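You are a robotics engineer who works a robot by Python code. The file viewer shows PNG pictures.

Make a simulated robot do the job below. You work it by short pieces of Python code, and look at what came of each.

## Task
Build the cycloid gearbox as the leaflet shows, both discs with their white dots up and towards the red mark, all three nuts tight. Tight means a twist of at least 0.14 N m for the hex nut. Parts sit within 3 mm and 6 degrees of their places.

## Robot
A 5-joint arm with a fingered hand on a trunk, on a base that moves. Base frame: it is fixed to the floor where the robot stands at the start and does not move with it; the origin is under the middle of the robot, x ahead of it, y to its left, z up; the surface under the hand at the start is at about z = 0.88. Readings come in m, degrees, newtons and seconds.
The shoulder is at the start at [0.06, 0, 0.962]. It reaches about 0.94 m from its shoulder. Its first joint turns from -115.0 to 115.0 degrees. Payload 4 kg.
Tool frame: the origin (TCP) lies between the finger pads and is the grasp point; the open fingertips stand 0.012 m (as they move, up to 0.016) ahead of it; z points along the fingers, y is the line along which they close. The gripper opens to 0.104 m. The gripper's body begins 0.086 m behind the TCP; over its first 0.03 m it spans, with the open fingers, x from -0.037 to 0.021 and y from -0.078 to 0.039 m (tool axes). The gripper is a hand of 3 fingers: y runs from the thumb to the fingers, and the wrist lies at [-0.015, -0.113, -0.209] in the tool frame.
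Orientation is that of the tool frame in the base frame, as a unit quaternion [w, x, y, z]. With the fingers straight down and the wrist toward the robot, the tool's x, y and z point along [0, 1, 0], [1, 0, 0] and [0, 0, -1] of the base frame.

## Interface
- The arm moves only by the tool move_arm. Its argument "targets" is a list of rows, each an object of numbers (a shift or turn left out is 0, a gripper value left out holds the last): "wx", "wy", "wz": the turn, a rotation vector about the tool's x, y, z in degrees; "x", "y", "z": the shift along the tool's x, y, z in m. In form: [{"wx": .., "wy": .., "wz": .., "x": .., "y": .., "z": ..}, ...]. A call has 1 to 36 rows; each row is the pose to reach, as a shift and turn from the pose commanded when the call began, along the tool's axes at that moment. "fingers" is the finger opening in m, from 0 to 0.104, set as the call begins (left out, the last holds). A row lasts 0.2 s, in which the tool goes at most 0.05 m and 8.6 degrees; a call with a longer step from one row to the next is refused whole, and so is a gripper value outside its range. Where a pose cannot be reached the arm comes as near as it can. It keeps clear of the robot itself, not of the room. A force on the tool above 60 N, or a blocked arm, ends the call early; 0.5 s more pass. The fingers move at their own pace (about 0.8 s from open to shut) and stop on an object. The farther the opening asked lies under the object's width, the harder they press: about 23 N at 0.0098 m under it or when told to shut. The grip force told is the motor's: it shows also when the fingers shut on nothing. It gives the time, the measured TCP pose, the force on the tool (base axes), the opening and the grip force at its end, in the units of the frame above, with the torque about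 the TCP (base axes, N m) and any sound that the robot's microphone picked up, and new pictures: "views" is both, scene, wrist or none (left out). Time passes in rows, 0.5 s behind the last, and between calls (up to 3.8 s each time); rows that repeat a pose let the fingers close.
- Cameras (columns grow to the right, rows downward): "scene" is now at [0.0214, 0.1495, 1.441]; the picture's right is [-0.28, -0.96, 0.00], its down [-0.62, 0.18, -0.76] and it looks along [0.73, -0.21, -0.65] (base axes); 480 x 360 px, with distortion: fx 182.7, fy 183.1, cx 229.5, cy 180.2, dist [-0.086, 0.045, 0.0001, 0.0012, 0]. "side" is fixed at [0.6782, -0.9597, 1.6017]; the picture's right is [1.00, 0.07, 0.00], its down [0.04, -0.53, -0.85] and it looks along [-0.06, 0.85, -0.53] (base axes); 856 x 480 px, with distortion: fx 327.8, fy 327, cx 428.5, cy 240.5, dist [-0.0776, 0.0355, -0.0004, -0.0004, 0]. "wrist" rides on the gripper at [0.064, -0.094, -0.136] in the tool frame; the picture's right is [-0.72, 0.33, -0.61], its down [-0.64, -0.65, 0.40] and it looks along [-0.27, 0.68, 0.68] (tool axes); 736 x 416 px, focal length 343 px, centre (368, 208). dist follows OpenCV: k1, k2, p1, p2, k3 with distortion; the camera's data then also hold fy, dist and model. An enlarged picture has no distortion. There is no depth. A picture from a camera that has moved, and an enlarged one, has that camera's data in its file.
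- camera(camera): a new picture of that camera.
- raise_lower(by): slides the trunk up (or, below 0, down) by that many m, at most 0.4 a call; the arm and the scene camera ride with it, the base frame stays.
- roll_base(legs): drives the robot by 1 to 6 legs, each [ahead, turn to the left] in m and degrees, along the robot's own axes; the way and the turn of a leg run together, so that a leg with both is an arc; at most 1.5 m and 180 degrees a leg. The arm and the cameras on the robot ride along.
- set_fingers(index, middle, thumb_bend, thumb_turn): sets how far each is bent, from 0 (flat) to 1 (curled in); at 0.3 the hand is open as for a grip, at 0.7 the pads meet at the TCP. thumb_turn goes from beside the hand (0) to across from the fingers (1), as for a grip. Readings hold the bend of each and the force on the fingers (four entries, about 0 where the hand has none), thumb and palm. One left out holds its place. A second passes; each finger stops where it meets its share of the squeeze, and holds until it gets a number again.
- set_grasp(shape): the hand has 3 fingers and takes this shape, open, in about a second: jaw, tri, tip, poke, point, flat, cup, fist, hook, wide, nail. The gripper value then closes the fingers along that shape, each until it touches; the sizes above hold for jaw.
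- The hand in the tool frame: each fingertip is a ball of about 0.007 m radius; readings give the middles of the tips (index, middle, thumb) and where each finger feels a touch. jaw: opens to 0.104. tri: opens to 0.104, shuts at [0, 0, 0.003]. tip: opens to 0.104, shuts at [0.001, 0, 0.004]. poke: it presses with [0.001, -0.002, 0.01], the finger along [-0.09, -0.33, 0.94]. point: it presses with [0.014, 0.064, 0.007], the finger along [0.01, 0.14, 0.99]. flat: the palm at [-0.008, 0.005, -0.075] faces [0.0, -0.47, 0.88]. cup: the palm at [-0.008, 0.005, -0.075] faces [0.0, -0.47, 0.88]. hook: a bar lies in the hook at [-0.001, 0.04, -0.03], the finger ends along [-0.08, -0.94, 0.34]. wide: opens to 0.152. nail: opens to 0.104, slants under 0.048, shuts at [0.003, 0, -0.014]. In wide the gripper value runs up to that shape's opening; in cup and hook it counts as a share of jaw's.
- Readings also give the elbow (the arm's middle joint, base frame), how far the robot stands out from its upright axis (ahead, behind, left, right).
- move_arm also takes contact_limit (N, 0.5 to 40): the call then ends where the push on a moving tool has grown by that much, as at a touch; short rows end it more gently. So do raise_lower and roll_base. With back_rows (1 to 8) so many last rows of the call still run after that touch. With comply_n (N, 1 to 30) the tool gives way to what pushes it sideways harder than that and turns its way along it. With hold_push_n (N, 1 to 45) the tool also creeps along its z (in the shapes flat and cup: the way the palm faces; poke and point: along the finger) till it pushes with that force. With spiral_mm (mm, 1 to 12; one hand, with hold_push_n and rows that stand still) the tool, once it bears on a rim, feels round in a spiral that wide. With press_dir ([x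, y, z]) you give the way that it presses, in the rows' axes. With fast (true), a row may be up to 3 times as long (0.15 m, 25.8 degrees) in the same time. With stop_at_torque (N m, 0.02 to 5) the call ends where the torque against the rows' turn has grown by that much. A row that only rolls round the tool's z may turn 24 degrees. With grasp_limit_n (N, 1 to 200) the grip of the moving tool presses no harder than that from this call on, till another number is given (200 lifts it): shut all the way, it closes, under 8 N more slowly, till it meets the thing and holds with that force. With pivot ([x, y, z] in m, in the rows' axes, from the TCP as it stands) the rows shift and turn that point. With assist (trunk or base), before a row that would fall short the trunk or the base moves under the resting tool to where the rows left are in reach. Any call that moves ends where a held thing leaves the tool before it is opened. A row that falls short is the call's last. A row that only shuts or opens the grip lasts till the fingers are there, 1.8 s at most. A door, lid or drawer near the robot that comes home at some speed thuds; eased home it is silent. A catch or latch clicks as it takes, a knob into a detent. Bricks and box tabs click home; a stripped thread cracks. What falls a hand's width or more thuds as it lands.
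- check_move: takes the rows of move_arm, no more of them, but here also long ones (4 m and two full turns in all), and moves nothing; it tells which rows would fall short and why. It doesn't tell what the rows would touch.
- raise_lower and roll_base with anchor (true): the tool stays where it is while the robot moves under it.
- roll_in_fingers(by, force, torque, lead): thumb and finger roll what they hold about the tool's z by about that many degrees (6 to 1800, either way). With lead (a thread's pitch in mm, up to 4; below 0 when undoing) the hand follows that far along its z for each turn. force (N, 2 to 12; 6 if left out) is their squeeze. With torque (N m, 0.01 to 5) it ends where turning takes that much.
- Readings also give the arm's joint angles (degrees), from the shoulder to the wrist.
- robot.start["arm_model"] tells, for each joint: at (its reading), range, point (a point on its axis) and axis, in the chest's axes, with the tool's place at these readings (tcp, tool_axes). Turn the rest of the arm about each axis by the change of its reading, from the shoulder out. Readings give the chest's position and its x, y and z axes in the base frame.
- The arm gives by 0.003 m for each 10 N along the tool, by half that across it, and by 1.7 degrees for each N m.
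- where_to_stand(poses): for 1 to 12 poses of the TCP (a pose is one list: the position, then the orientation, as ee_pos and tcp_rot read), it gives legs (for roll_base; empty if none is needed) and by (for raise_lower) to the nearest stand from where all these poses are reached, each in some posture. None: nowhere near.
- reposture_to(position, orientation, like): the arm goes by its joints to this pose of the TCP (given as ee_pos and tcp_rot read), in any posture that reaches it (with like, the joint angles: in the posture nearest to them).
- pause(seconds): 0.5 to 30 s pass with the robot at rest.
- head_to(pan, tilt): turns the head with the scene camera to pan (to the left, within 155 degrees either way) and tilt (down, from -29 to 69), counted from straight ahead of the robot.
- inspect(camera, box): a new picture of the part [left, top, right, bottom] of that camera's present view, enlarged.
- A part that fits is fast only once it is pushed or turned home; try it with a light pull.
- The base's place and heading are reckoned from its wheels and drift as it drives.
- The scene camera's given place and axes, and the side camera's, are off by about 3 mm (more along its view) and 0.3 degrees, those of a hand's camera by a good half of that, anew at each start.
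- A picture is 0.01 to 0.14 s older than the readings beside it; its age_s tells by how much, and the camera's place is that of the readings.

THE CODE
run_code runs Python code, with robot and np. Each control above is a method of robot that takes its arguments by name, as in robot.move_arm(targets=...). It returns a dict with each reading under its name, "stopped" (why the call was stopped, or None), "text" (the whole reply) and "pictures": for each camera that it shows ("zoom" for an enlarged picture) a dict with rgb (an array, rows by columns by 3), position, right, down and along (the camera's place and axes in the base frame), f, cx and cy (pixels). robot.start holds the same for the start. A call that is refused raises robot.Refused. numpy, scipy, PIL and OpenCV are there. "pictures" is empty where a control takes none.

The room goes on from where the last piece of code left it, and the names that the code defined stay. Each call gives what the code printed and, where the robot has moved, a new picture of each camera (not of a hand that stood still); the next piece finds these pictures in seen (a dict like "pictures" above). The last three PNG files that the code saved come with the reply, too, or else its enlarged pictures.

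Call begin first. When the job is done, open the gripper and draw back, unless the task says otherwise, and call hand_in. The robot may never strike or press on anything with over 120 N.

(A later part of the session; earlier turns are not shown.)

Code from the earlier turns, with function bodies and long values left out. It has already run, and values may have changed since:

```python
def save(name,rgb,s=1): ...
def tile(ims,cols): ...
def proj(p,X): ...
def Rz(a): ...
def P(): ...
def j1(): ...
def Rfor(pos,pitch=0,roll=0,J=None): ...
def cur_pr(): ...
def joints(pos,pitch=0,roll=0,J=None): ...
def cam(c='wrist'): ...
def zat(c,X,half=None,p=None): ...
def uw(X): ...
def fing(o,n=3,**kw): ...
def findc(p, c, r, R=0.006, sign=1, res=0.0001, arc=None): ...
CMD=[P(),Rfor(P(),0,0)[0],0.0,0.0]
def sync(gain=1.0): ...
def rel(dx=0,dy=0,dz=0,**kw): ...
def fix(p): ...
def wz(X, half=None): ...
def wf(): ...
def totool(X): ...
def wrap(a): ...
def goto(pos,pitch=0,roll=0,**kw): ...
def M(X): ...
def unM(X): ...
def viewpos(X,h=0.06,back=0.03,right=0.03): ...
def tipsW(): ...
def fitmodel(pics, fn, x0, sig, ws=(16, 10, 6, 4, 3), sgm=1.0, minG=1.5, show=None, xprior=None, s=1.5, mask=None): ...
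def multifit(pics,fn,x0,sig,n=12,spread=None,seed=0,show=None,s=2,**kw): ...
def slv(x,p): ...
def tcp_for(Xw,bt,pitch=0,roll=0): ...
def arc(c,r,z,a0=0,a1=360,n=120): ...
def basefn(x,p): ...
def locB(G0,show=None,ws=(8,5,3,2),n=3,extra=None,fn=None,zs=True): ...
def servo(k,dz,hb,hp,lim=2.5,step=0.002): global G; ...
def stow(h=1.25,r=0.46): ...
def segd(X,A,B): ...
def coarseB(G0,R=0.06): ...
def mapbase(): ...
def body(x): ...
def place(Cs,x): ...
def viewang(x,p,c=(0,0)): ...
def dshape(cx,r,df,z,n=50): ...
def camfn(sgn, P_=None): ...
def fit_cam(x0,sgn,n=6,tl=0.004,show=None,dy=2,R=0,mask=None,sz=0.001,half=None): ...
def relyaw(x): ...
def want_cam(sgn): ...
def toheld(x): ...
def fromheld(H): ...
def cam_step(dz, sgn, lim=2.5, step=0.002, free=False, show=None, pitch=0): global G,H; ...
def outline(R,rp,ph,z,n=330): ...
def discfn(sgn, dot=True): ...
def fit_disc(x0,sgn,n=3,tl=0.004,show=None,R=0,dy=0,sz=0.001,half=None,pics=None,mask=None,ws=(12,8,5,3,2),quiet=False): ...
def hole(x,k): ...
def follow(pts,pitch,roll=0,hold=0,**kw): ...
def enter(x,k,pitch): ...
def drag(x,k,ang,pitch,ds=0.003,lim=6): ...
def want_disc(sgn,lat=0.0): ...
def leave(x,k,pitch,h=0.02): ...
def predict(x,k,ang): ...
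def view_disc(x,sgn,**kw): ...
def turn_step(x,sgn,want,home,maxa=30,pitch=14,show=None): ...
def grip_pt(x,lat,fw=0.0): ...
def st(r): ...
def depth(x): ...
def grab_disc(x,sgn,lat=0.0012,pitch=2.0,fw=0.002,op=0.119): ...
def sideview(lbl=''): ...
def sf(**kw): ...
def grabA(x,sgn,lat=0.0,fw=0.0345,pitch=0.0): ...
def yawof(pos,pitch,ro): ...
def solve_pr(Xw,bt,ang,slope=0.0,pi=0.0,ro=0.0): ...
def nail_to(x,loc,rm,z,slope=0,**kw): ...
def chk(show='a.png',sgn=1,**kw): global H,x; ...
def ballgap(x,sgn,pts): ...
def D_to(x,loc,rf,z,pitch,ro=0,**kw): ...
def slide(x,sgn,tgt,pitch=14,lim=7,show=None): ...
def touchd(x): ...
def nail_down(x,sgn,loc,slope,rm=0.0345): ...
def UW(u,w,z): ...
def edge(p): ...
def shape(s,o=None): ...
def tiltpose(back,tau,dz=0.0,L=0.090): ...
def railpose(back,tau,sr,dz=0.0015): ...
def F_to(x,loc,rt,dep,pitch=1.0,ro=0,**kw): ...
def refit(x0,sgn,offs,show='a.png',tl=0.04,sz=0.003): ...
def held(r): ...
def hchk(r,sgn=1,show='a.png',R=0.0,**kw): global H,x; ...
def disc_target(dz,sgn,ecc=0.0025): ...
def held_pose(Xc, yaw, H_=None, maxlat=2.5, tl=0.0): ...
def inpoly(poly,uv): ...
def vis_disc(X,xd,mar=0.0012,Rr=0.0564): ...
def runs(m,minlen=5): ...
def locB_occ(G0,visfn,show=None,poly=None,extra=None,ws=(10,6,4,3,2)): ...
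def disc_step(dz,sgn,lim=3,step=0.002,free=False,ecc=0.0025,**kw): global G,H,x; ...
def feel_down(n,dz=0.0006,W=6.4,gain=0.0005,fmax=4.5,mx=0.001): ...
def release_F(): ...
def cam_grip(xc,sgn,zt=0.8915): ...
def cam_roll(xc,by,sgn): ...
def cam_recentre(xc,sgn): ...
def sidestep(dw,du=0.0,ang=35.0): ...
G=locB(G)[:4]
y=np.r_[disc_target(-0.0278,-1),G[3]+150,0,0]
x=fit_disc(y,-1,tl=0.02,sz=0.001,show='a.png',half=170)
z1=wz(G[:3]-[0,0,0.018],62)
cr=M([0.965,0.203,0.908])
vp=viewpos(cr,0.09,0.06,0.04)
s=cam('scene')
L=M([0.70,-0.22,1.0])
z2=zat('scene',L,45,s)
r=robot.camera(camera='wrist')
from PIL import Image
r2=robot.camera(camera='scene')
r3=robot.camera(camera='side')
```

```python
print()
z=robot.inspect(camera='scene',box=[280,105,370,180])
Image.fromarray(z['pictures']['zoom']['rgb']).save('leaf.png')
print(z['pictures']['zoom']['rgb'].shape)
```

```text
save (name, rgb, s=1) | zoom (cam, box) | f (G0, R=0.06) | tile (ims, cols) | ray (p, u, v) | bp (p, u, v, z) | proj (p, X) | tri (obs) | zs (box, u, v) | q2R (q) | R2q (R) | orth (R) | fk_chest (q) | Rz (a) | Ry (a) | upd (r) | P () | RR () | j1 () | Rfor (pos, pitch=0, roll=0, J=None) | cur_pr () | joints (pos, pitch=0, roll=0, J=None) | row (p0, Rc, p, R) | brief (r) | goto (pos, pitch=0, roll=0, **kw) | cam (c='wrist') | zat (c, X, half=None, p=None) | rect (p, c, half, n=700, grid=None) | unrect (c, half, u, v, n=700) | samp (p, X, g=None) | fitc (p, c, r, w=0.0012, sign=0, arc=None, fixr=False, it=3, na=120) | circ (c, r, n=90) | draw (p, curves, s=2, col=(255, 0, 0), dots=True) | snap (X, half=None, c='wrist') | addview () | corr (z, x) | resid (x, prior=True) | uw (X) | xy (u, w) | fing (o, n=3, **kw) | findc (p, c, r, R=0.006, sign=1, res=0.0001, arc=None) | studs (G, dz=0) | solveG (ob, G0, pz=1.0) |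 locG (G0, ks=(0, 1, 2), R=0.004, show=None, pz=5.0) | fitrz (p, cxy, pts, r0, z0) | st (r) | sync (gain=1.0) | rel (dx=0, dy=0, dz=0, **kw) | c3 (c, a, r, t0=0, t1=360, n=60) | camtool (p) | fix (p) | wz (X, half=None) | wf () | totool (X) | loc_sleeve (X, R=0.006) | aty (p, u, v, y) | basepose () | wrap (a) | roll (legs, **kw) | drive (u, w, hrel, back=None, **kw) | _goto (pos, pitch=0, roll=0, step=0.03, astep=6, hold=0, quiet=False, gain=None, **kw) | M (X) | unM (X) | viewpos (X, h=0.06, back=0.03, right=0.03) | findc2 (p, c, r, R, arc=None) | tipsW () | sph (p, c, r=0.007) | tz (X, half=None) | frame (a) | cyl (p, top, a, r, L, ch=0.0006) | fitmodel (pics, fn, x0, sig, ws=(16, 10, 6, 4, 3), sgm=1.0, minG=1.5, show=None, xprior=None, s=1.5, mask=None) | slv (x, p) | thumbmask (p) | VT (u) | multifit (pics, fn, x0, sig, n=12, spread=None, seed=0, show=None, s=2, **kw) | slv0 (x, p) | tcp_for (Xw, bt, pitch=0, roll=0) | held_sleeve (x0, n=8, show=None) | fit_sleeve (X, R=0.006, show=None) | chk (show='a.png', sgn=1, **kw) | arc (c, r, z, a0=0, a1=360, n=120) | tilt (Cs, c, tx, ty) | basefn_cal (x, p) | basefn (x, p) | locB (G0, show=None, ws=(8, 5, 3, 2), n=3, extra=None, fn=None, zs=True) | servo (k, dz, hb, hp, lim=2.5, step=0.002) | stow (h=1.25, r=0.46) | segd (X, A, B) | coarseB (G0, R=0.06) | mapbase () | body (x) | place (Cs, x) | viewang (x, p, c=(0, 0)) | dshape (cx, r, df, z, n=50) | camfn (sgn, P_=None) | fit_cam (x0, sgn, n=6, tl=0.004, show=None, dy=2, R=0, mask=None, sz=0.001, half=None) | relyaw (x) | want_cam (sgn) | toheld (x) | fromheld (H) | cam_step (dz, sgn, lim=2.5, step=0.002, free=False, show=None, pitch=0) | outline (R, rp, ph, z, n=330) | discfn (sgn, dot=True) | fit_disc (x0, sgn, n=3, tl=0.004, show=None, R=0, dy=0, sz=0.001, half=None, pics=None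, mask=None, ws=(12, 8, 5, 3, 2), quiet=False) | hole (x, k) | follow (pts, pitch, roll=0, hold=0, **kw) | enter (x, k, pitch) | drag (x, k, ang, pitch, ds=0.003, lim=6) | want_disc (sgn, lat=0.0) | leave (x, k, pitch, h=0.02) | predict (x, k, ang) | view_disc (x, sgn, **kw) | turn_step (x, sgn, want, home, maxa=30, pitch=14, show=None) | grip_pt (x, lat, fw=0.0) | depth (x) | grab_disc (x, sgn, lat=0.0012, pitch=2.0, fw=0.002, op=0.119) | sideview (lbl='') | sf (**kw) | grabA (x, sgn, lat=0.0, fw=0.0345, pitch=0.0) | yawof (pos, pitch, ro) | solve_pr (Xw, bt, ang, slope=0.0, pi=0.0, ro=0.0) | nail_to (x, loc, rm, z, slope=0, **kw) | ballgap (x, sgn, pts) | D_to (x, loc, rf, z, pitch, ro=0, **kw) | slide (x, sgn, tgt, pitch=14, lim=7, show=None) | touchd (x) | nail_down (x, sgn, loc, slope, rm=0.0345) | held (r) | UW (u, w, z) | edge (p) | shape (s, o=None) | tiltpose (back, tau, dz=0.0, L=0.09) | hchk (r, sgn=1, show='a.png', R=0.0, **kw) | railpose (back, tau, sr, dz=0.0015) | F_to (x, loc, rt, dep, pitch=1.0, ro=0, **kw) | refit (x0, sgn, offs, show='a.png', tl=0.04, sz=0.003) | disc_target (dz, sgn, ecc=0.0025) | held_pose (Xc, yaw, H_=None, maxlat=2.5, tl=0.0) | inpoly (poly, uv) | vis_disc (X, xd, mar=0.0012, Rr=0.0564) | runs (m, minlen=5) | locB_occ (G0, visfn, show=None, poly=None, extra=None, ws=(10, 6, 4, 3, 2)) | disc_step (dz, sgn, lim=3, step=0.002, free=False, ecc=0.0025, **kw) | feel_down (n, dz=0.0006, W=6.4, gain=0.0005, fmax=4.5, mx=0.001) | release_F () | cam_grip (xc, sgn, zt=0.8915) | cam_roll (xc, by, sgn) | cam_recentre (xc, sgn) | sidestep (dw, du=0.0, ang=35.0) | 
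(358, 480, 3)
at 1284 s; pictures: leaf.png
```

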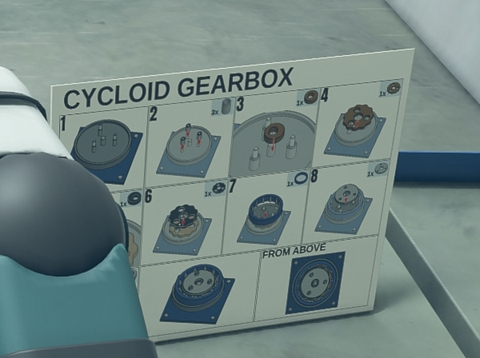

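```python
RP=dict(Ro=0.072,Ri=0.062,Rp=0.059,rp=0.0035,Hh=0.028,zp=0.0)
def ringfn(x,p):
    d=dict(RP)
    if len(x)>6: d.update(zip(('Ro','Ri','Rp','rp','Hh','zp'),x[6:]))
    a,dd=viewang(x,p)
    Cs=[arc([0,0],d['Ro'],0,n=200)]
    if dd>d['Ro']*1.1:
        w=np.degrees(np.arccos(d['Ro']/dd))-8
        Cs+=[arc([0,0],d['Ro'],-d['Hh'],a-w,a+w,60)]
    for k in range(12):
        Cs+=[arc([0,0],d['Ri'],0,30*k+6,30*k+24,10)]
        c=d['Rp']*np.array([np.cos(np.radians(30*k)),np.sin(np.radians(30*k))])
        Cs+=[arc(c,d['rp'],d['zp'],n=20)]
    return place(Cs,x)
xr=np.array([0.882,0.269,0.908,0,0,0])
pz=wz(xr[:3],125);save('a.png',pz['rgb'],2)
c,sc=findc(pz,xr[:3],0.072,0.01,0,res=0.0003);print(c,sc)
xr[:2]=c[:2]
best=None
for a in range(0,30,3):
    xi=xr.copy();xi[3]=a;o=fitmodel([pz],ringfn,xi,[.002,.002,.002,3,.004,.004],ws=(12,8,5,3),minG=1.2)
    if best is None or o[1]>best[1]: best=o
print(best)
x12=np.r_[best[0],list(RP.values())]
y,q=multifit([pz],ringfn,x12,[.002,.002,.001,3,.004,.004,.002,.002,.002,.001,.003,.002],n=4,spread=[.0003,.0003,0,.3,0,0]+[.0003]*6,ws=(8,5,3,2),minG=1.2,show='b.png')
print(y,q)
```

```text
[0.8802 0.2648 0.908 ] 0.3797371073903541
(array([ 0.8813,  0.2647,  0.9068, 26.0663,  0.0016, -0.0009]), np.float64(0.42258064516129035))
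[ 0.8812  0.2647  0.9068 25.9694  0.0001 -0.0042  0.0717  0.0622  0.0602  0.0033  0.0296 -0.0008] 0.5693548387096774
at 1284 s; pictures: a.png, b.png
```

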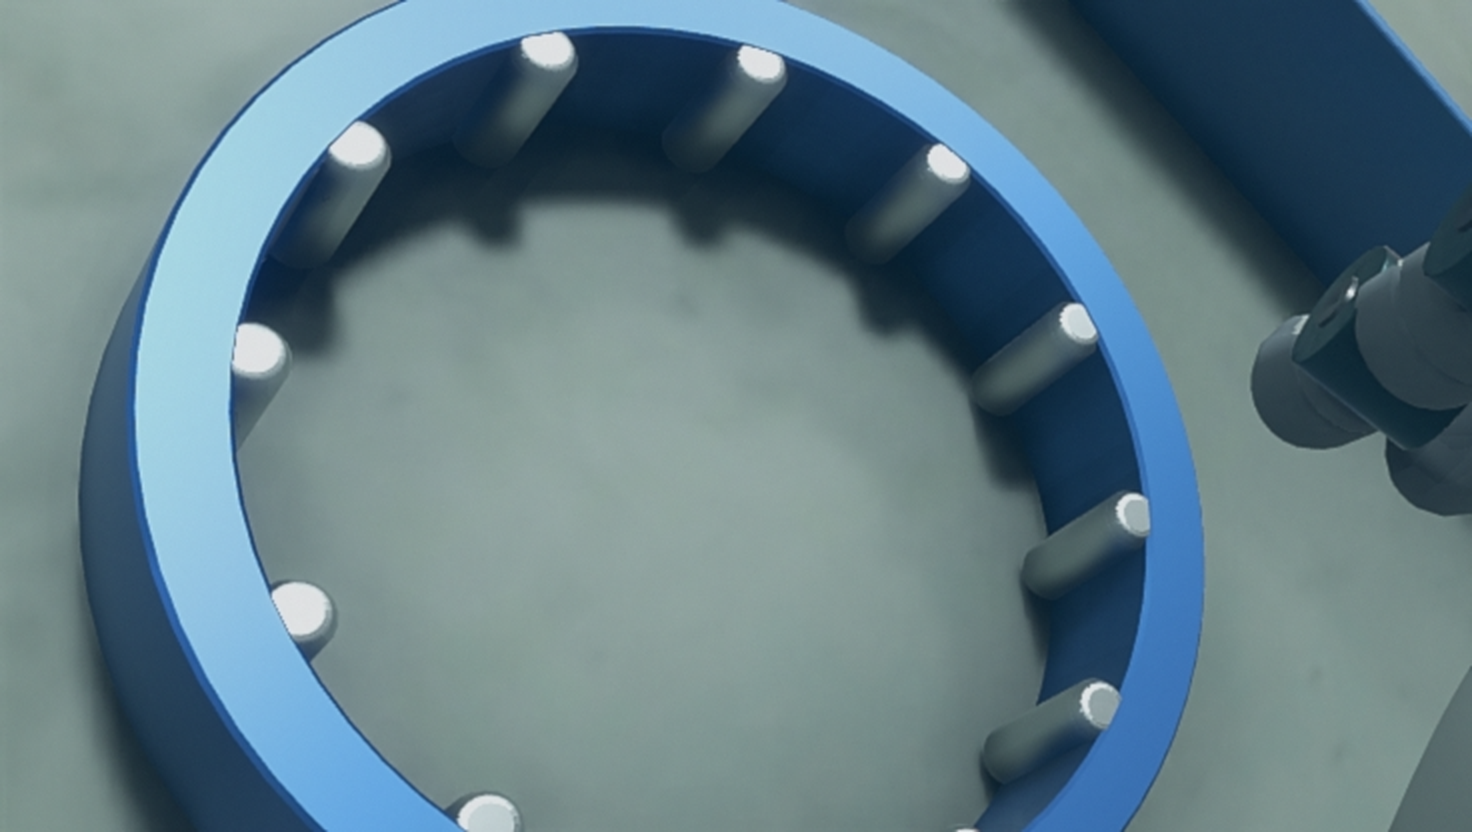

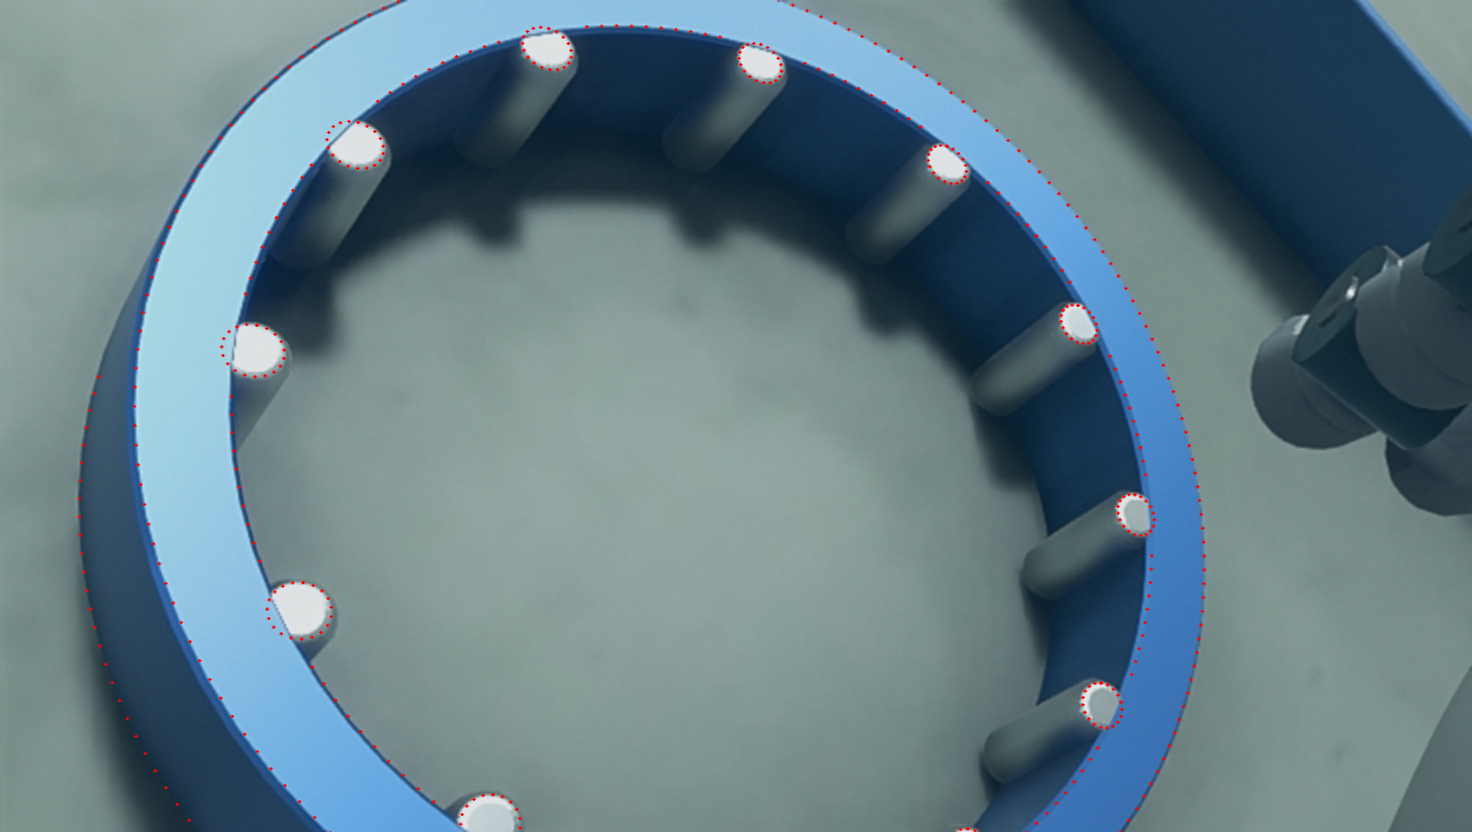

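```python
RP=dict(Ro=0.0717,Ri=0.062,Rp=0.060,rp=0.0033,Hh=0.028,zp=-0.0008)
def ringfn(x,p):
    d=dict(RP)
    if len(x)>6: d.update(zip(('Ro','Ri','Rp','rp','Hh','zp'),x[6:]))
    a,dd=viewang(x,p)
    Cs=[arc([0,0],d['Ro'],0,n=200)]
    a0=getattr(ringfn,'a0',None)
    if dd>d['Ro']*1.15:
        w=np.degrees(np.arccos(d['Ro']/dd))-8
        Cs+=[arc([0,0],d['Ro'],-d['Hh'],a-w,a+w,60)]
    else: Cs+=[arc([0,0],d['Ro'],0,n=60)]
    for k in range(12):
        Cs+=[arc([0,0],d['Ri'],0,30*k+6,30*k+24,10)]
        c=d['Rp']*np.array([np.cos(np.radians(30*k)),np.sin(np.radians(30*k))])
        Cs+=[arc(c,d['rp'],d['zp'],30*k+70,30*k+290,n=16)]
    return place(Cs,x)
def fit_ring(x0,n=3,tl=0.004,show=None,R=0,dy=0,sz=0.001,half=None,pics=None,mask=None,ws=(12,8,5,3,2),quiet=False):
    x0=np.array(x0,float)
    if pics is None:
        p=fix(dict(f=343.1,cx=368.,cy=208.));uv=proj(p,arc(x0,0.075+R,x0[2]));hw=max(np.ptp(uv[:,0])/2,np.ptp(uv[:,1])/2*736/416)
        pics=[wz(x0[:3],min(max(hw,62),367) if half is None else half)]
    if R>0:
        c,sc=findc(pics[0],x0[:3],0.0717,R,0,res=0.0003);x0[:2]=c[:2]
    if dy>0:
        best=None
        for a in np.arange(-dy,dy+1,3):
            xi=x0.copy();xi[3]+=a;o=fitmodel(pics,ringfn,xi,[.002,.002,sz,4,tl,tl],ws=(12,8,5),minG=1.2,mask=mask)
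            if best is None or o[1]>best[1]: best=o
        x0=best[0]
    x,q=multifit(pics,ringfn,x0,[.002,.002,sz,3,tl,tl],n=n,spread=[.0004,.0004,0,.5,0,0],ws=ws,minG=1.2,show=show,s=1.5,mask=mask)
    if not quiet: print('ring',x[:3],'uw',uw(unM(x[:3])),'yaw %.2f rel %.2f tilt'%(x[3],wrap(x[3]-Rfor(x[:3])[1])%30),np.degrees(x[4:]).round(1),'tool',(totool(x[:3])*1e3).round(1),'q %.2f'%q)
    return x
xr=fit_ring(y[:6],show='a.png')
print('az',Rfor(xr[:3])[1],'J1',j1(),'want rel at base',(G[3]-Rfor(G[:3])[1])%30)
ims=[]
for o in (0.03,0.012):
    r=fing(o,6,grasp_limit_n=200);print(r['fingertips'],r['bend']);ims.append(sideview(str(o)))
save('b.png',tile(ims,2),1.5)
```

```text
ring [0.8808 0.2649 0.9073] uw [0.8592 0.4792] yaw 25.90 rel 29.23 tilt [ 0.  -0.2] tool [38.6 57.1 90.7] q 0.78
az -3.333145804573414 J1 [0.0661 0.2973 1.1588] want rel at base 28.361604996922683
[[0.0059, 0.022, 0.0039], [-0.011, 0.022, 0.0044], [0.0005, -0.0223, 0.0023]] [0.58, 0.59, 0.59, 1.0]
[[0.0061, 0.0127, 0.0047], [-0.0115, 0.0132, 0.0038], [-0.0004, -0.0142, 0.0025]] [0.65, 0.65, 0.66, 1.0]
at 1289 s; pictures: scene, wrist, side, a.png, b.png
```

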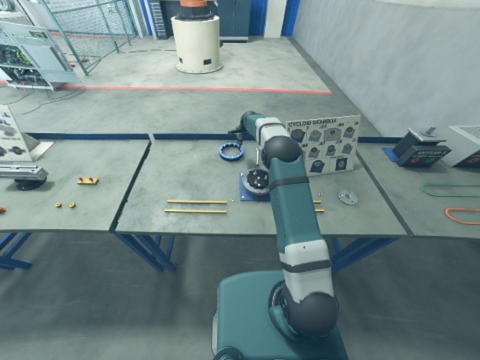

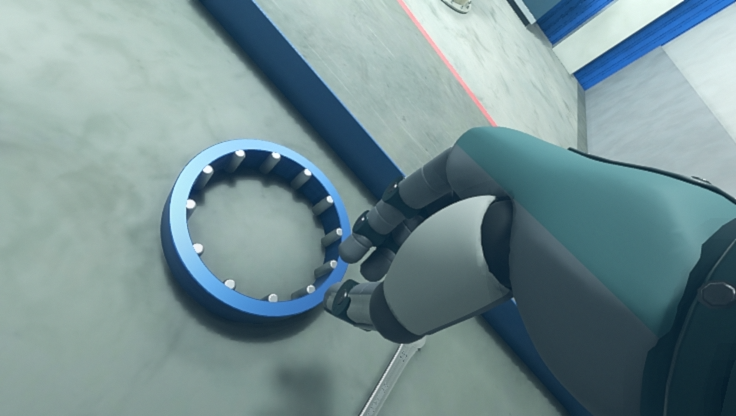

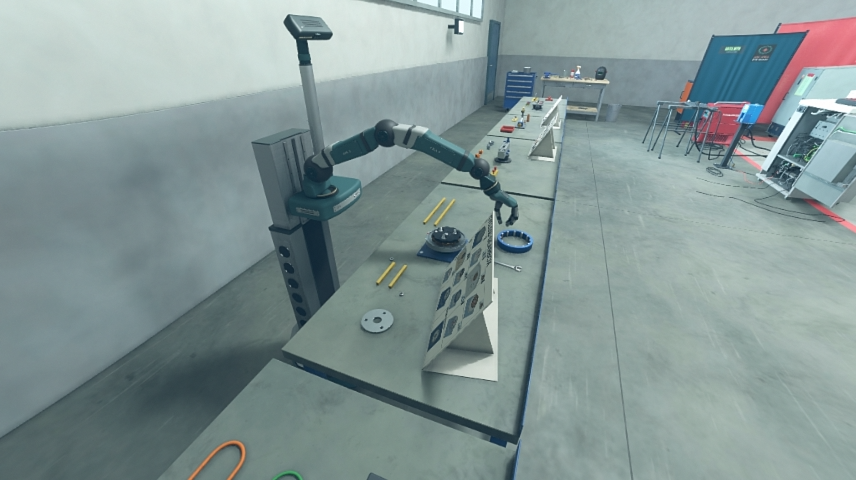

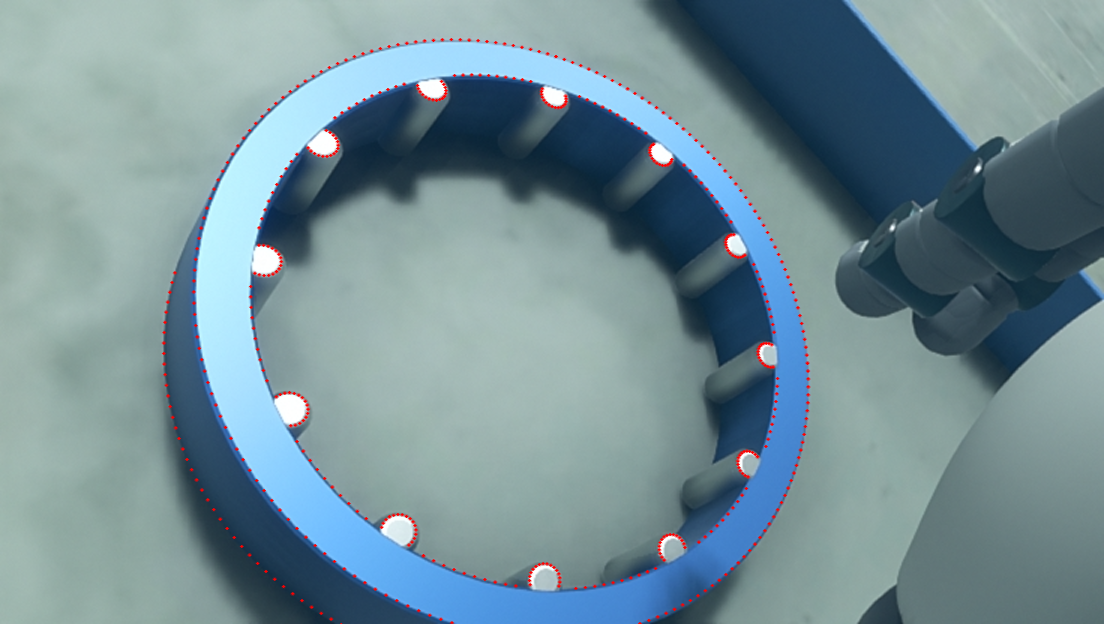

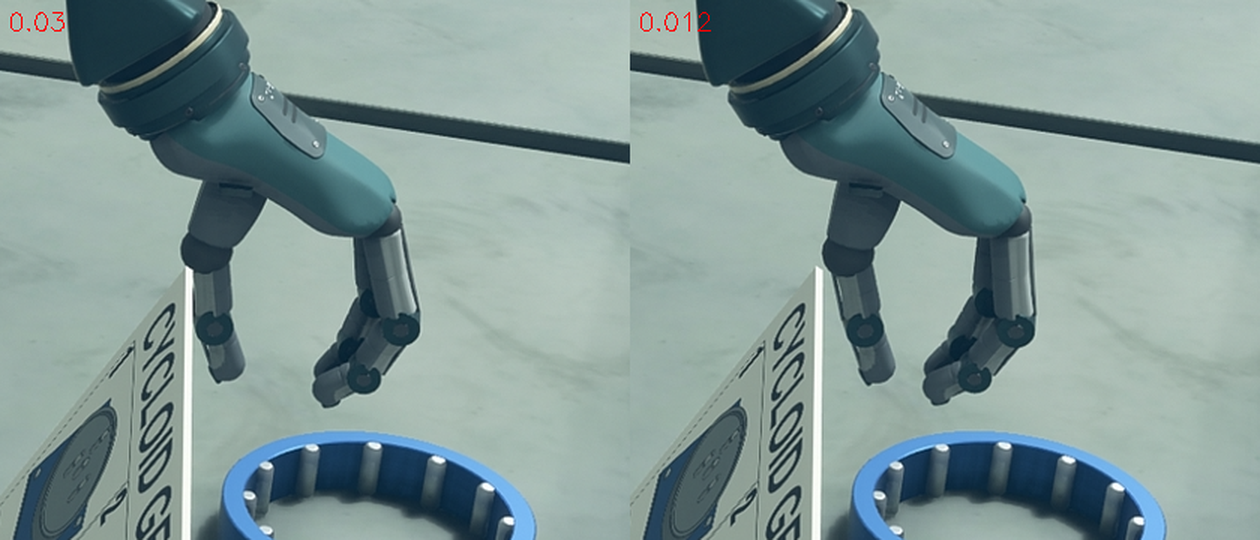

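```python
r=fing(0.036,5,grasp_limit_n=200)
WB=np.array([-0.0026,0.0,0.0035])  # point midway between the balls
def wall_to(x,z,pitch,ro=0,k=None,dr=0.0,**kw):
    az=Rfor(x[:3])[1];a=x[3]+30*np.round((az+180-x[3])/30) if k is None else x[3]+30*k
    X=np.array(x[:3])+Rz(a)@[0.0661+dr,0,0];X[2]=z
    return goto(tcp_for(X,WB,pitch,ro),pitch,ro,gain=0,**kw)
r=wall_to(xr,0.945,20,step=0.01,hold=2);sync(0.5)
xr=fit_ring(xr,R=0.004,show='a.png')
r=wall_to(xr,0.925,20,step=0.005,hold=2)
xr=fit_ring(xr,R=0.003,show='a.png')
save('b.png',sideview(),2)
```

```text
t 1292.3 pos [0.8142 0.274  0.9493] pitch/roll/az 19.9 0.3 -2.9 F [-0.07, -0.1, 0.19] op 0.035 gf 0.0   
ring [0.8807 0.2676 0.9071] uw [0.8585 0.4818] yaw 25.72 rel 28.84 tilt [ 0.1 -0.2] tool [-2.  48.7 62. ] q 0.58
t 1294.1 pos [0.8151 0.2768 0.9276] pitch/roll/az 19.7 -0.0 -2.7 F [-0.08, -0.19, 0.05] op 0.035 gf 0.1   
ring [0.8798 0.2672 0.9088] uw [0.8577 0.4812] yaw 25.90 rel 29.07 tilt [ 0.2 -0.4] tool [-4.7 55.7 41. ] q 0.51
at 1294 s; pictures: scene, wrist, side, a.png, b.png
```

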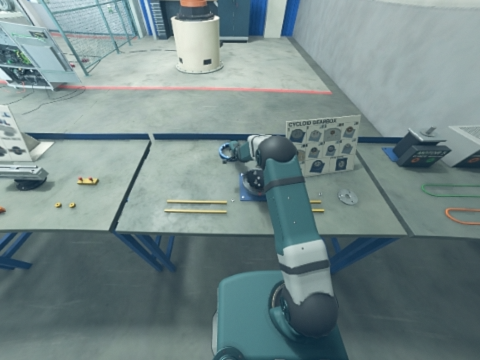

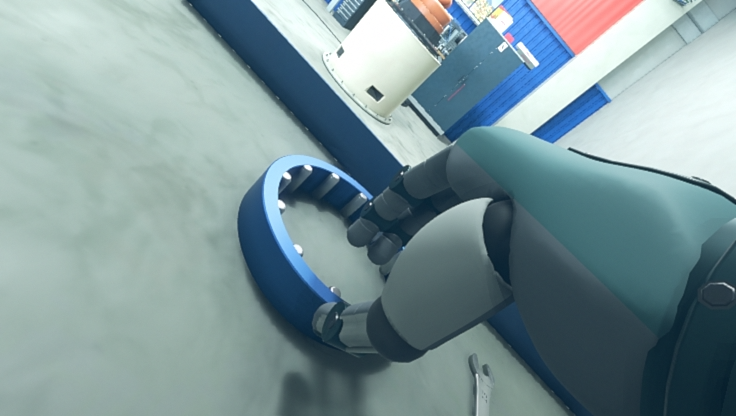

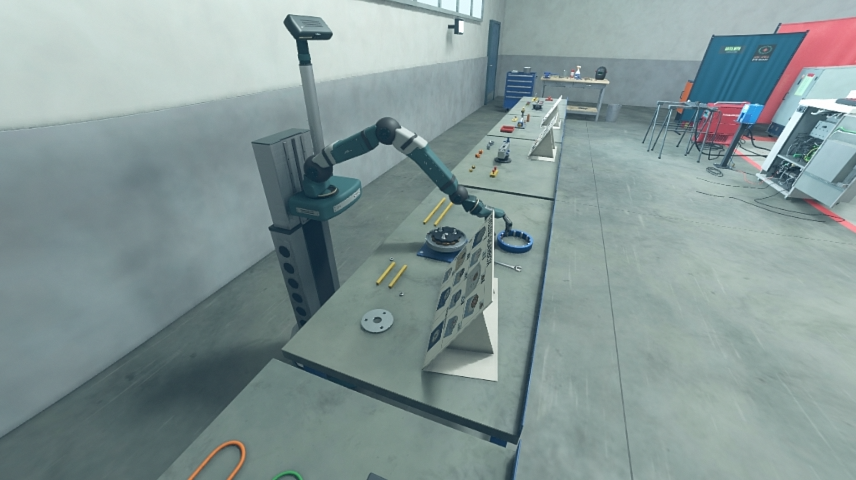

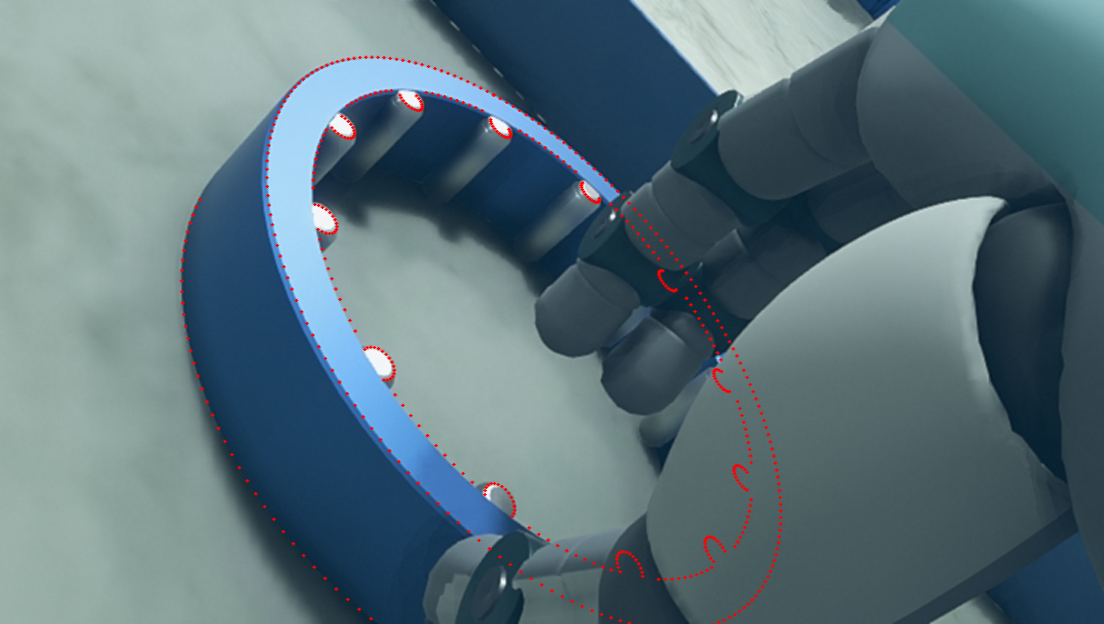

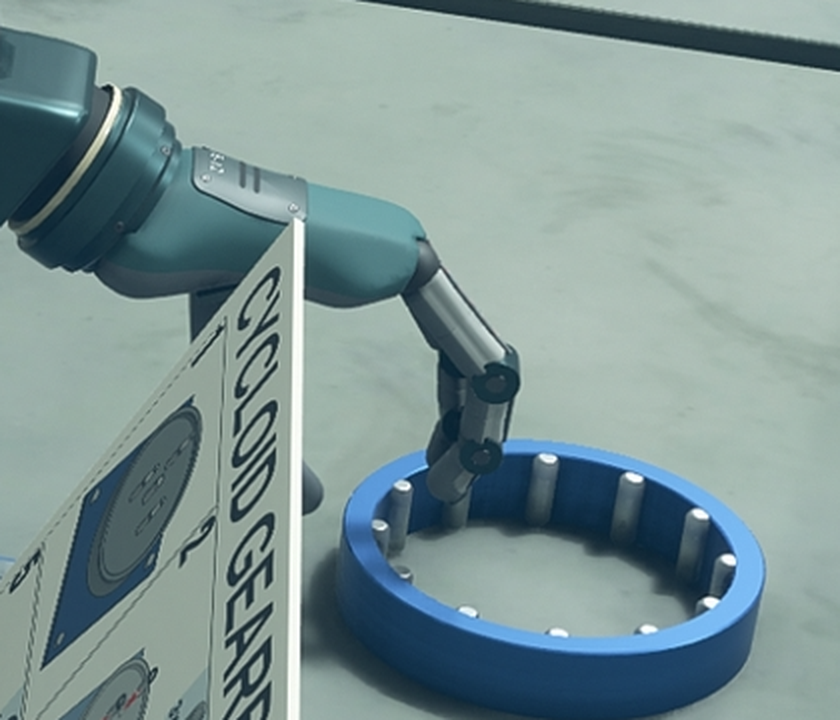

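```python
r=fing(0.027,4)
xr[2]=0.9078;xr[4:]=0;xr[:2]=[0.8803,0.2672]
r=wall_to(xr,0.8985,20,step=0.002,contact_limit=2.5);st(r)
print([t.round(4) for t in tipsW()])
r=fing(0.0,8,grasp_limit_n=6);st(r)
r=fing(0.0,6,grasp_limit_n=200);st(r)
xr=fit_ring(xr,R=0.003,show='a.png',tl=0.02)
for k in range(3):
    r=rel(dz=0.002,step=0.001,hold=3,gain=0);st(r)
    if r['stopped']: break
xr=fit_ring(xr,R=0.003,show='a.png',tl=0.04,sz=0.003)
save('b.png',sideview(),2)
```

```text
t 1298.8 pos [0.8126 0.2758 0.903 ] pitch/roll/az 19.7 -0.1 -2.8 F [-0.1, -0.6, 0.0] op 0.0253 gf 0.0   
   F [-0.1, -0.6, 0.0] T [0.02, 0.0, -0.03] z 0.903 op 0.0253 gf 0.0 ff [0.1, 0.0, 0.0, 0.1, 0.0, 0.0] 
   tips [[0.0057, 0.0204, 0.0046], [-0.0102, 0.0203, 0.0042], [-0.0003, -0.0203, 0.0028]] 
   touch None
[array([0.8343, 0.2792, 0.9044]), array([0.8333, 0.2634, 0.9048]), array([0.7952, 0.2752, 0.8922])]
   F [-0.17, 0.03, 0.11] T [0.02, 0.03, 0.01] z 0.9029 op 0.0071 gf 5.8 ff [4.8, 2.7, 0.1, 0.0, 6.5, 0.0] 
   tips [[0.0061, 0.008, 0.0047], [-0.0108, 0.0088, 0.0044], [-0.0001, -0.014, 0.0027]] 
   touch [[0.0031, 0.0045, 0.0033], [-0.0071, 0.0063, 0.0033], [-0.0002, -0.0083, 0.0051]]
   F [-0.45, -0.3, 0.13] T [0.0, 0.09, -0.06] z 0.9013 op 0.0045 gf 22.9 ff [17.7, 8.4, 0.0, 0.2, 21.4, 0.1] 
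   tips [[0.0069, 0.0082, 0.0044], [-0.0115, 0.0072, 0.0038], [-0.0001, -0.0123, 0.0017]] 
   touch [[0.0075, 0.005, 0.0027], [-0.0093, 0.0051, 0.0035], [0.0002, -0.0085, 0.0042]]
ring [0.8815 0.2684 0.9078] uw [0.8591 0.4828] yaw 25.98 rel 28.98 tilt [ 0.2 -0.6] tool [-2.7 66.4 17.8] q 0.52
t 1304.3 pos [0.8135 0.2738 0.9017] pitch/roll/az 19.6 0.1 -2.9 F [-0.33, 0.15, -1.14] op 0.0043 gf 22.8   
   F [-0.33, 0.15, -1.14] T [0.0, 0.09, -0.06] z 0.9017 op 0.0043 gf 22.8 ff [17.5, 8.4, 0.0, 0.0, 21.7, 0.1] 
   tips [[0.0069, 0.0082, 0.0044], [-0.0115, 0.0072, 0.0038], [-0.0001, -0.0123, 0.0017]] 
   touch [[0.0066, 0.0052, 0.0037], [-0.0094, 0.0053, 0.0029], [-0.0001, -0.0082, 0.0036]]
t 1305.4 pos [0.8137 0.276  0.9037] pitch/roll/az 19.6 0.2 -2.7 F [-0.28, -0.56, -2.93] op 0.0043 gf 22.6   
   F [-0.28, -0.56, -2.93] T [0.0, 0.1, -0.06] z 0.9037 op 0.0043 gf 22.6 ff [17.8, 8.4, 0.0, 0.0, 21.9, 0.0] 
   tips [[0.0069, 0.0082, 0.0044], [-0.0115, 0.0072, 0.0038], [-0.0001, -0.0123, 0.0017]] 
   touch [[0.0074, 0.0051, 0.0037], [-0.0091, 0.0049, 0.0032], [-0.0002, -0.0086, 0.0045]]
t 1306.5 pos [0.8127 0.2768 0.9066] pitch/roll/az 19.5 0.2 -2.6 F [-0.09, -0.25, -3.41] op 0.0042 gf 22.8   
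   F [-0.09, -0.25, -3.41] T [-0.01, 0.13, -0.03] z 0.9066 op 0.0042 gf 22.8 ff [18.0, 8.6, 0.0, 0.1, 22.3, 0.1] 
   tips [[0.0069, 0.0082, 0.0044], [-0.0115, 0.0072, 0.0038], [-0.0001, -0.0123, 0.0017]] 
   touch [[0.0063, 0.0045, 0.0029], [-0.0087, 0.0047, 0.0031], [0.0006, -0.0076, 0.0036]]
ring [0.8794 0.2704 0.9086] uw [0.8566 0.4842] yaw 26.21 rel 29.08 tilt [ 1.  -1.6] tool [-0.9 62.6 21.9] q 0.30
at 1307 s; pictures: scene, wrist, side, a.png, b.png
```

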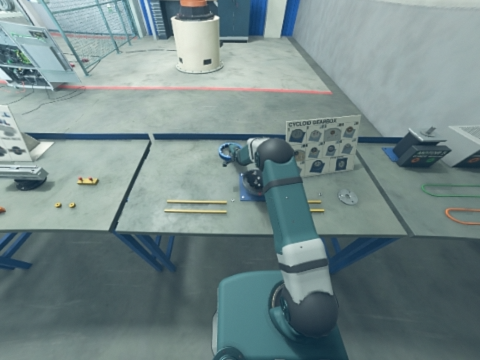

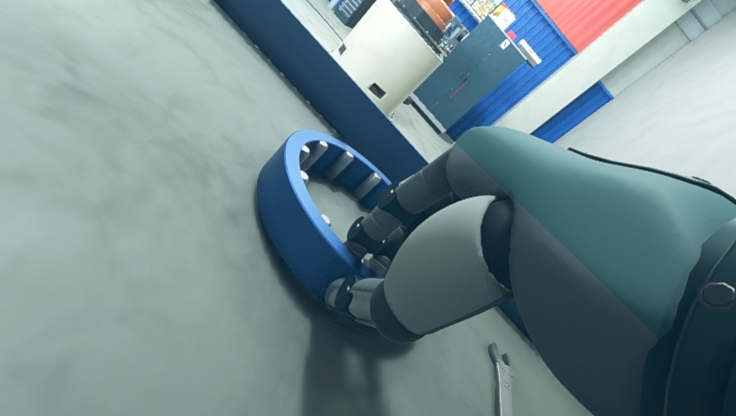

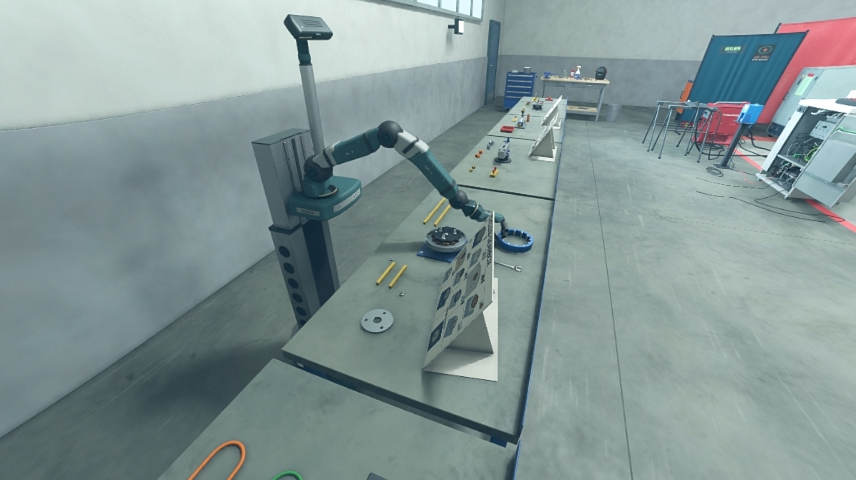

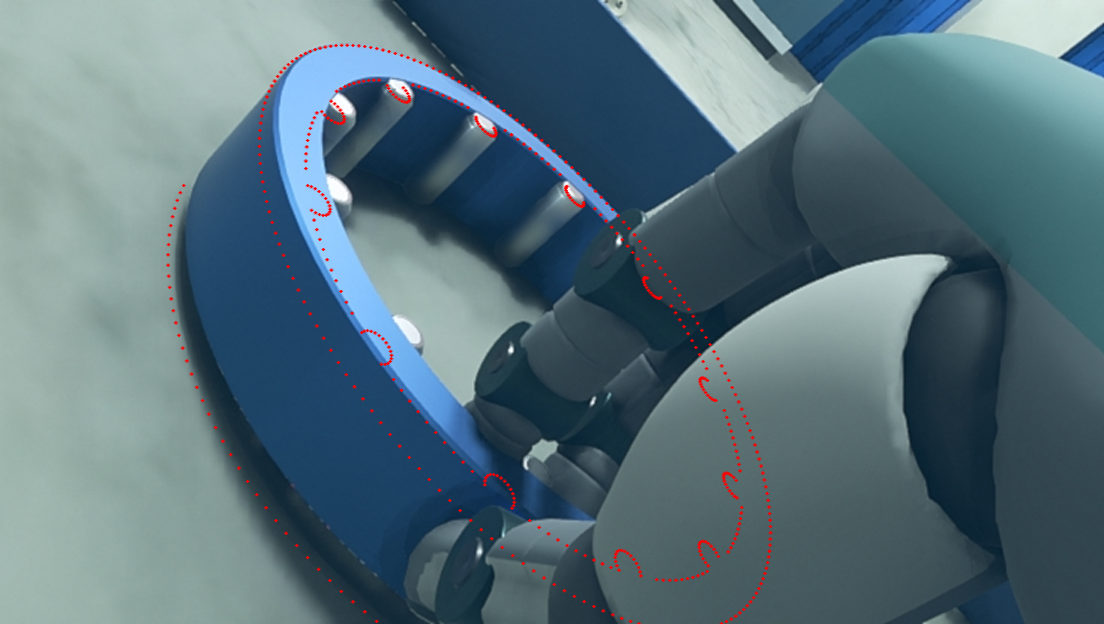

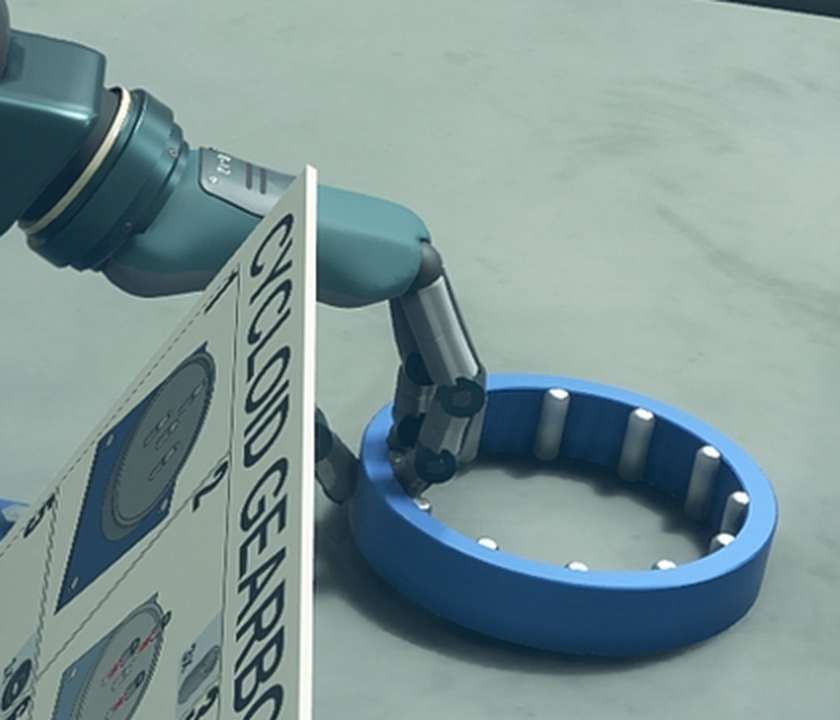

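```python
def heldr(r): return (not r['stopped']) and r['finger forces'][4]>5 and r['opening']>0.0015
J=j1();d=CMD[0]-J;r0=np.hypot(*d[:2]);a0=np.degrees(np.arctan2(d[1],d[0]));print(r0,a0,CMD[0])
r1,a1=0.68,18.0
pts=[np.r_[J[:2]+(r0+(r1-r0)*max(0,2*s-1))*np.array([np.cos(np.radians(a0+(a1-a0)*s)),np.sin(np.radians(a0+(a1-a0)*s))]),CMD[0][2]] for s in np.linspace(0,1,55)[1:]]
print([uw(unM(p)).round(3) for p in pts[::9]])
r=follow(pts,20,hold=3);st(r)
save('b.png',sideview(),2)
```

```text
0.7490985141486947 -1.6641535384280026 [0.8133 0.2746 0.9078]
[array([0.79 , 0.477]), array([0.78 , 0.519]), array([0.767, 0.559]), array([0.749, 0.598]), array([0.711, 0.627]), array([0.672, 0.653])]
   F [-0.01, -0.14, -3.2] T [-0.02, 0.14, -0.09] z 0.9072 op 0.0042 gf 22.8 ff [19.7, 12.2, 0.1, 0.0, 23.5, 0.0] 
   tips [[0.0065, 0.0079, 0.0045], [-0.0119, 0.0086, 0.0044], [-0.0001, -0.0123, 0.0017]] 
   touch [[0.0056, 0.0043, 0.0036], [-0.0079, 0.005, 0.003], [-0.0013, -0.0075, 0.0038]]
at 1319 s; pictures: scene, wrist, side, b.png
```

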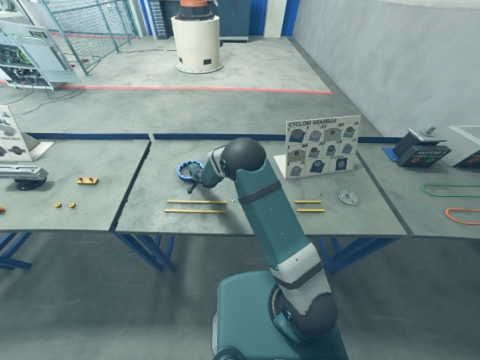

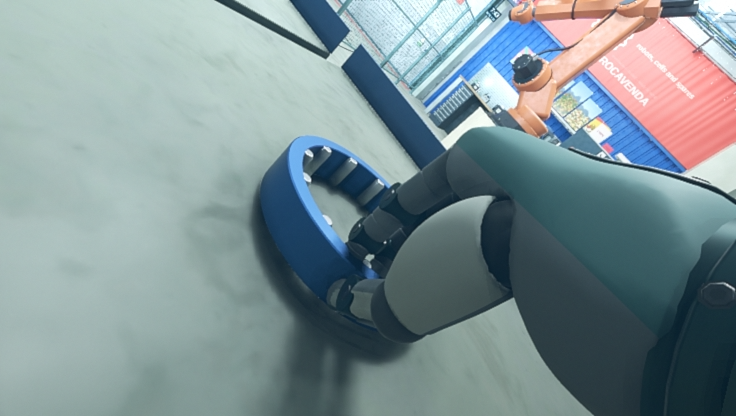

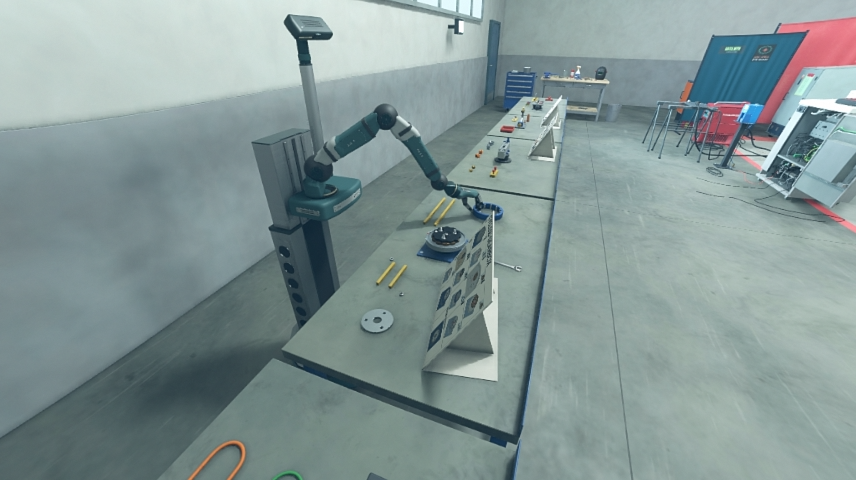

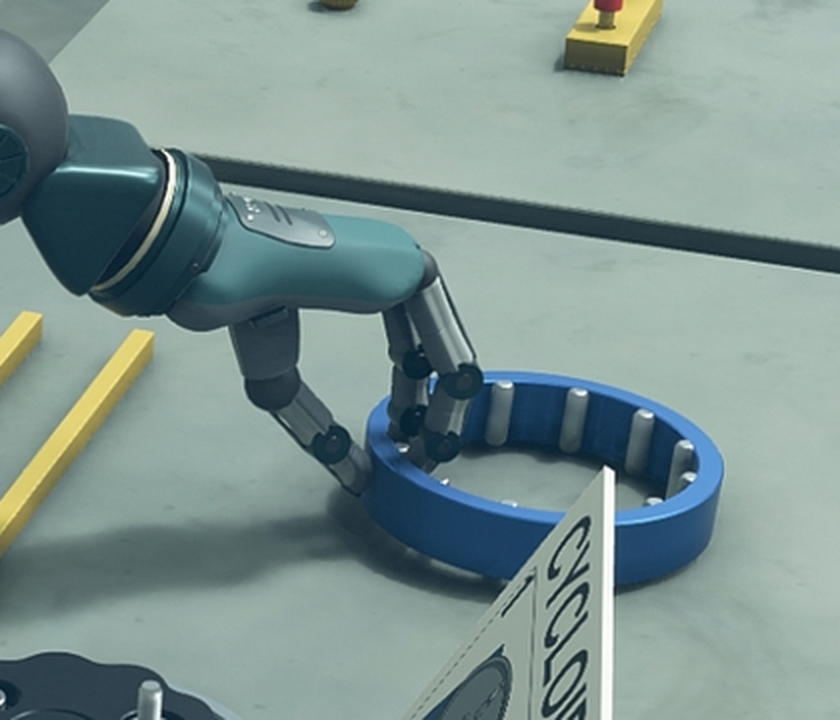

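```python
def load(r):
    az=Rfor(CMD[0])[1];T=Rz(-az)@np.array(r['torque']);F=Rz(-az)@np.array(r.get('mean force',r['wrist_force']))
    print('pitch %.1f z %.4f F'%(cur_pr()[0],r['ee_pos'][2]),F.round(2),'T',T.round(3),'op',r['opening'],'gf',r['grasp_force'],'ff',r['finger forces'],r['stopped'] or '',r.get('sound') or '');print('     tips',r['fingertips'],'touch',r.get('touch'))
ims=[]
for pi in (24,28,32,36):
    r=goto(CMD[0],pi,0,astep=1,hold=4,gain=0,quiet=True);load(r);ims.append(sideview(str(pi)))
    if not heldr(r): break
save('b.png',tile(ims,2),1.5)
```

```text
pitch 23.9 z 0.9074 F [-0.34  0.02 -4.25] T [ 0.009  0.238 -0.02 ] op 0.0043 gf 23.1 ff [21.9, 14.5, 0.1, 0.1, 25.6, 0.0]  
     tips [[0.0072, 0.0069, 0.0043], [-0.0089, 0.0114, 0.0052], [-0.0016, -0.0118, 0.0023]] touch [[0.0058, 0.0048, 0.0013], [-0.0078, 0.007, 0.0046], [-0.0011, -0.0083, 0.0043]]
pitch 28.0 z 0.9077 F [-0.2   0.09 -4.77] T [0.027 0.368 0.01 ] op 0.0043 gf 23.5 ff [24.5, 10.6, 0.0, 0.1, 28.6, 0.0]  
     tips [[0.0072, 0.0086, 0.0038], [-0.0103, 0.0078, 0.0041], [0.001, -0.0121, 0.0022]] touch [[0.0072, 0.0063, 0.0014], [-0.0101, 0.0047, 0.0025], [0.0011, -0.0073, 0.0053]]
pitch 31.9 z 0.9073 F [ 0.07 -0.01 -4.92] T [ 0.02  0.38 -0.03] op 0.0044 gf 22.8 ff [23.9, 10.9, 0.0, 0.1, 28.6, 0.0]  
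     tips [[0.0072, 0.0086, 0.0038], [-0.0103, 0.0078, 0.0041], [0.0018, -0.0118, 0.0033]] touch [[0.006, 0.0063, 0.001], [-0.0099, 0.0052, 0.0031], [0.0006, -0.0076, 0.0044]]
pitch 36.1 z 0.9070 F [-0.19 -0.12 -4.71] T [ 0.012  0.352 -0.03 ] op 0.0045 gf 22.8 ff [23.2, 11.1, 0.0, 0.0, 28.4, 0.1]  
     tips [[0.0072, 0.0086, 0.0038], [-0.0103, 0.0078, 0.0041], [0.0005, -0.0119, 0.002]] touch [[0.0065, 0.0058, 0.0009], [-0.0097, 0.0043, 0.0034], [0.0007, -0.0077, 0.0044]]
at 1326 s; pictures: scene, wrist, side, b.png
```

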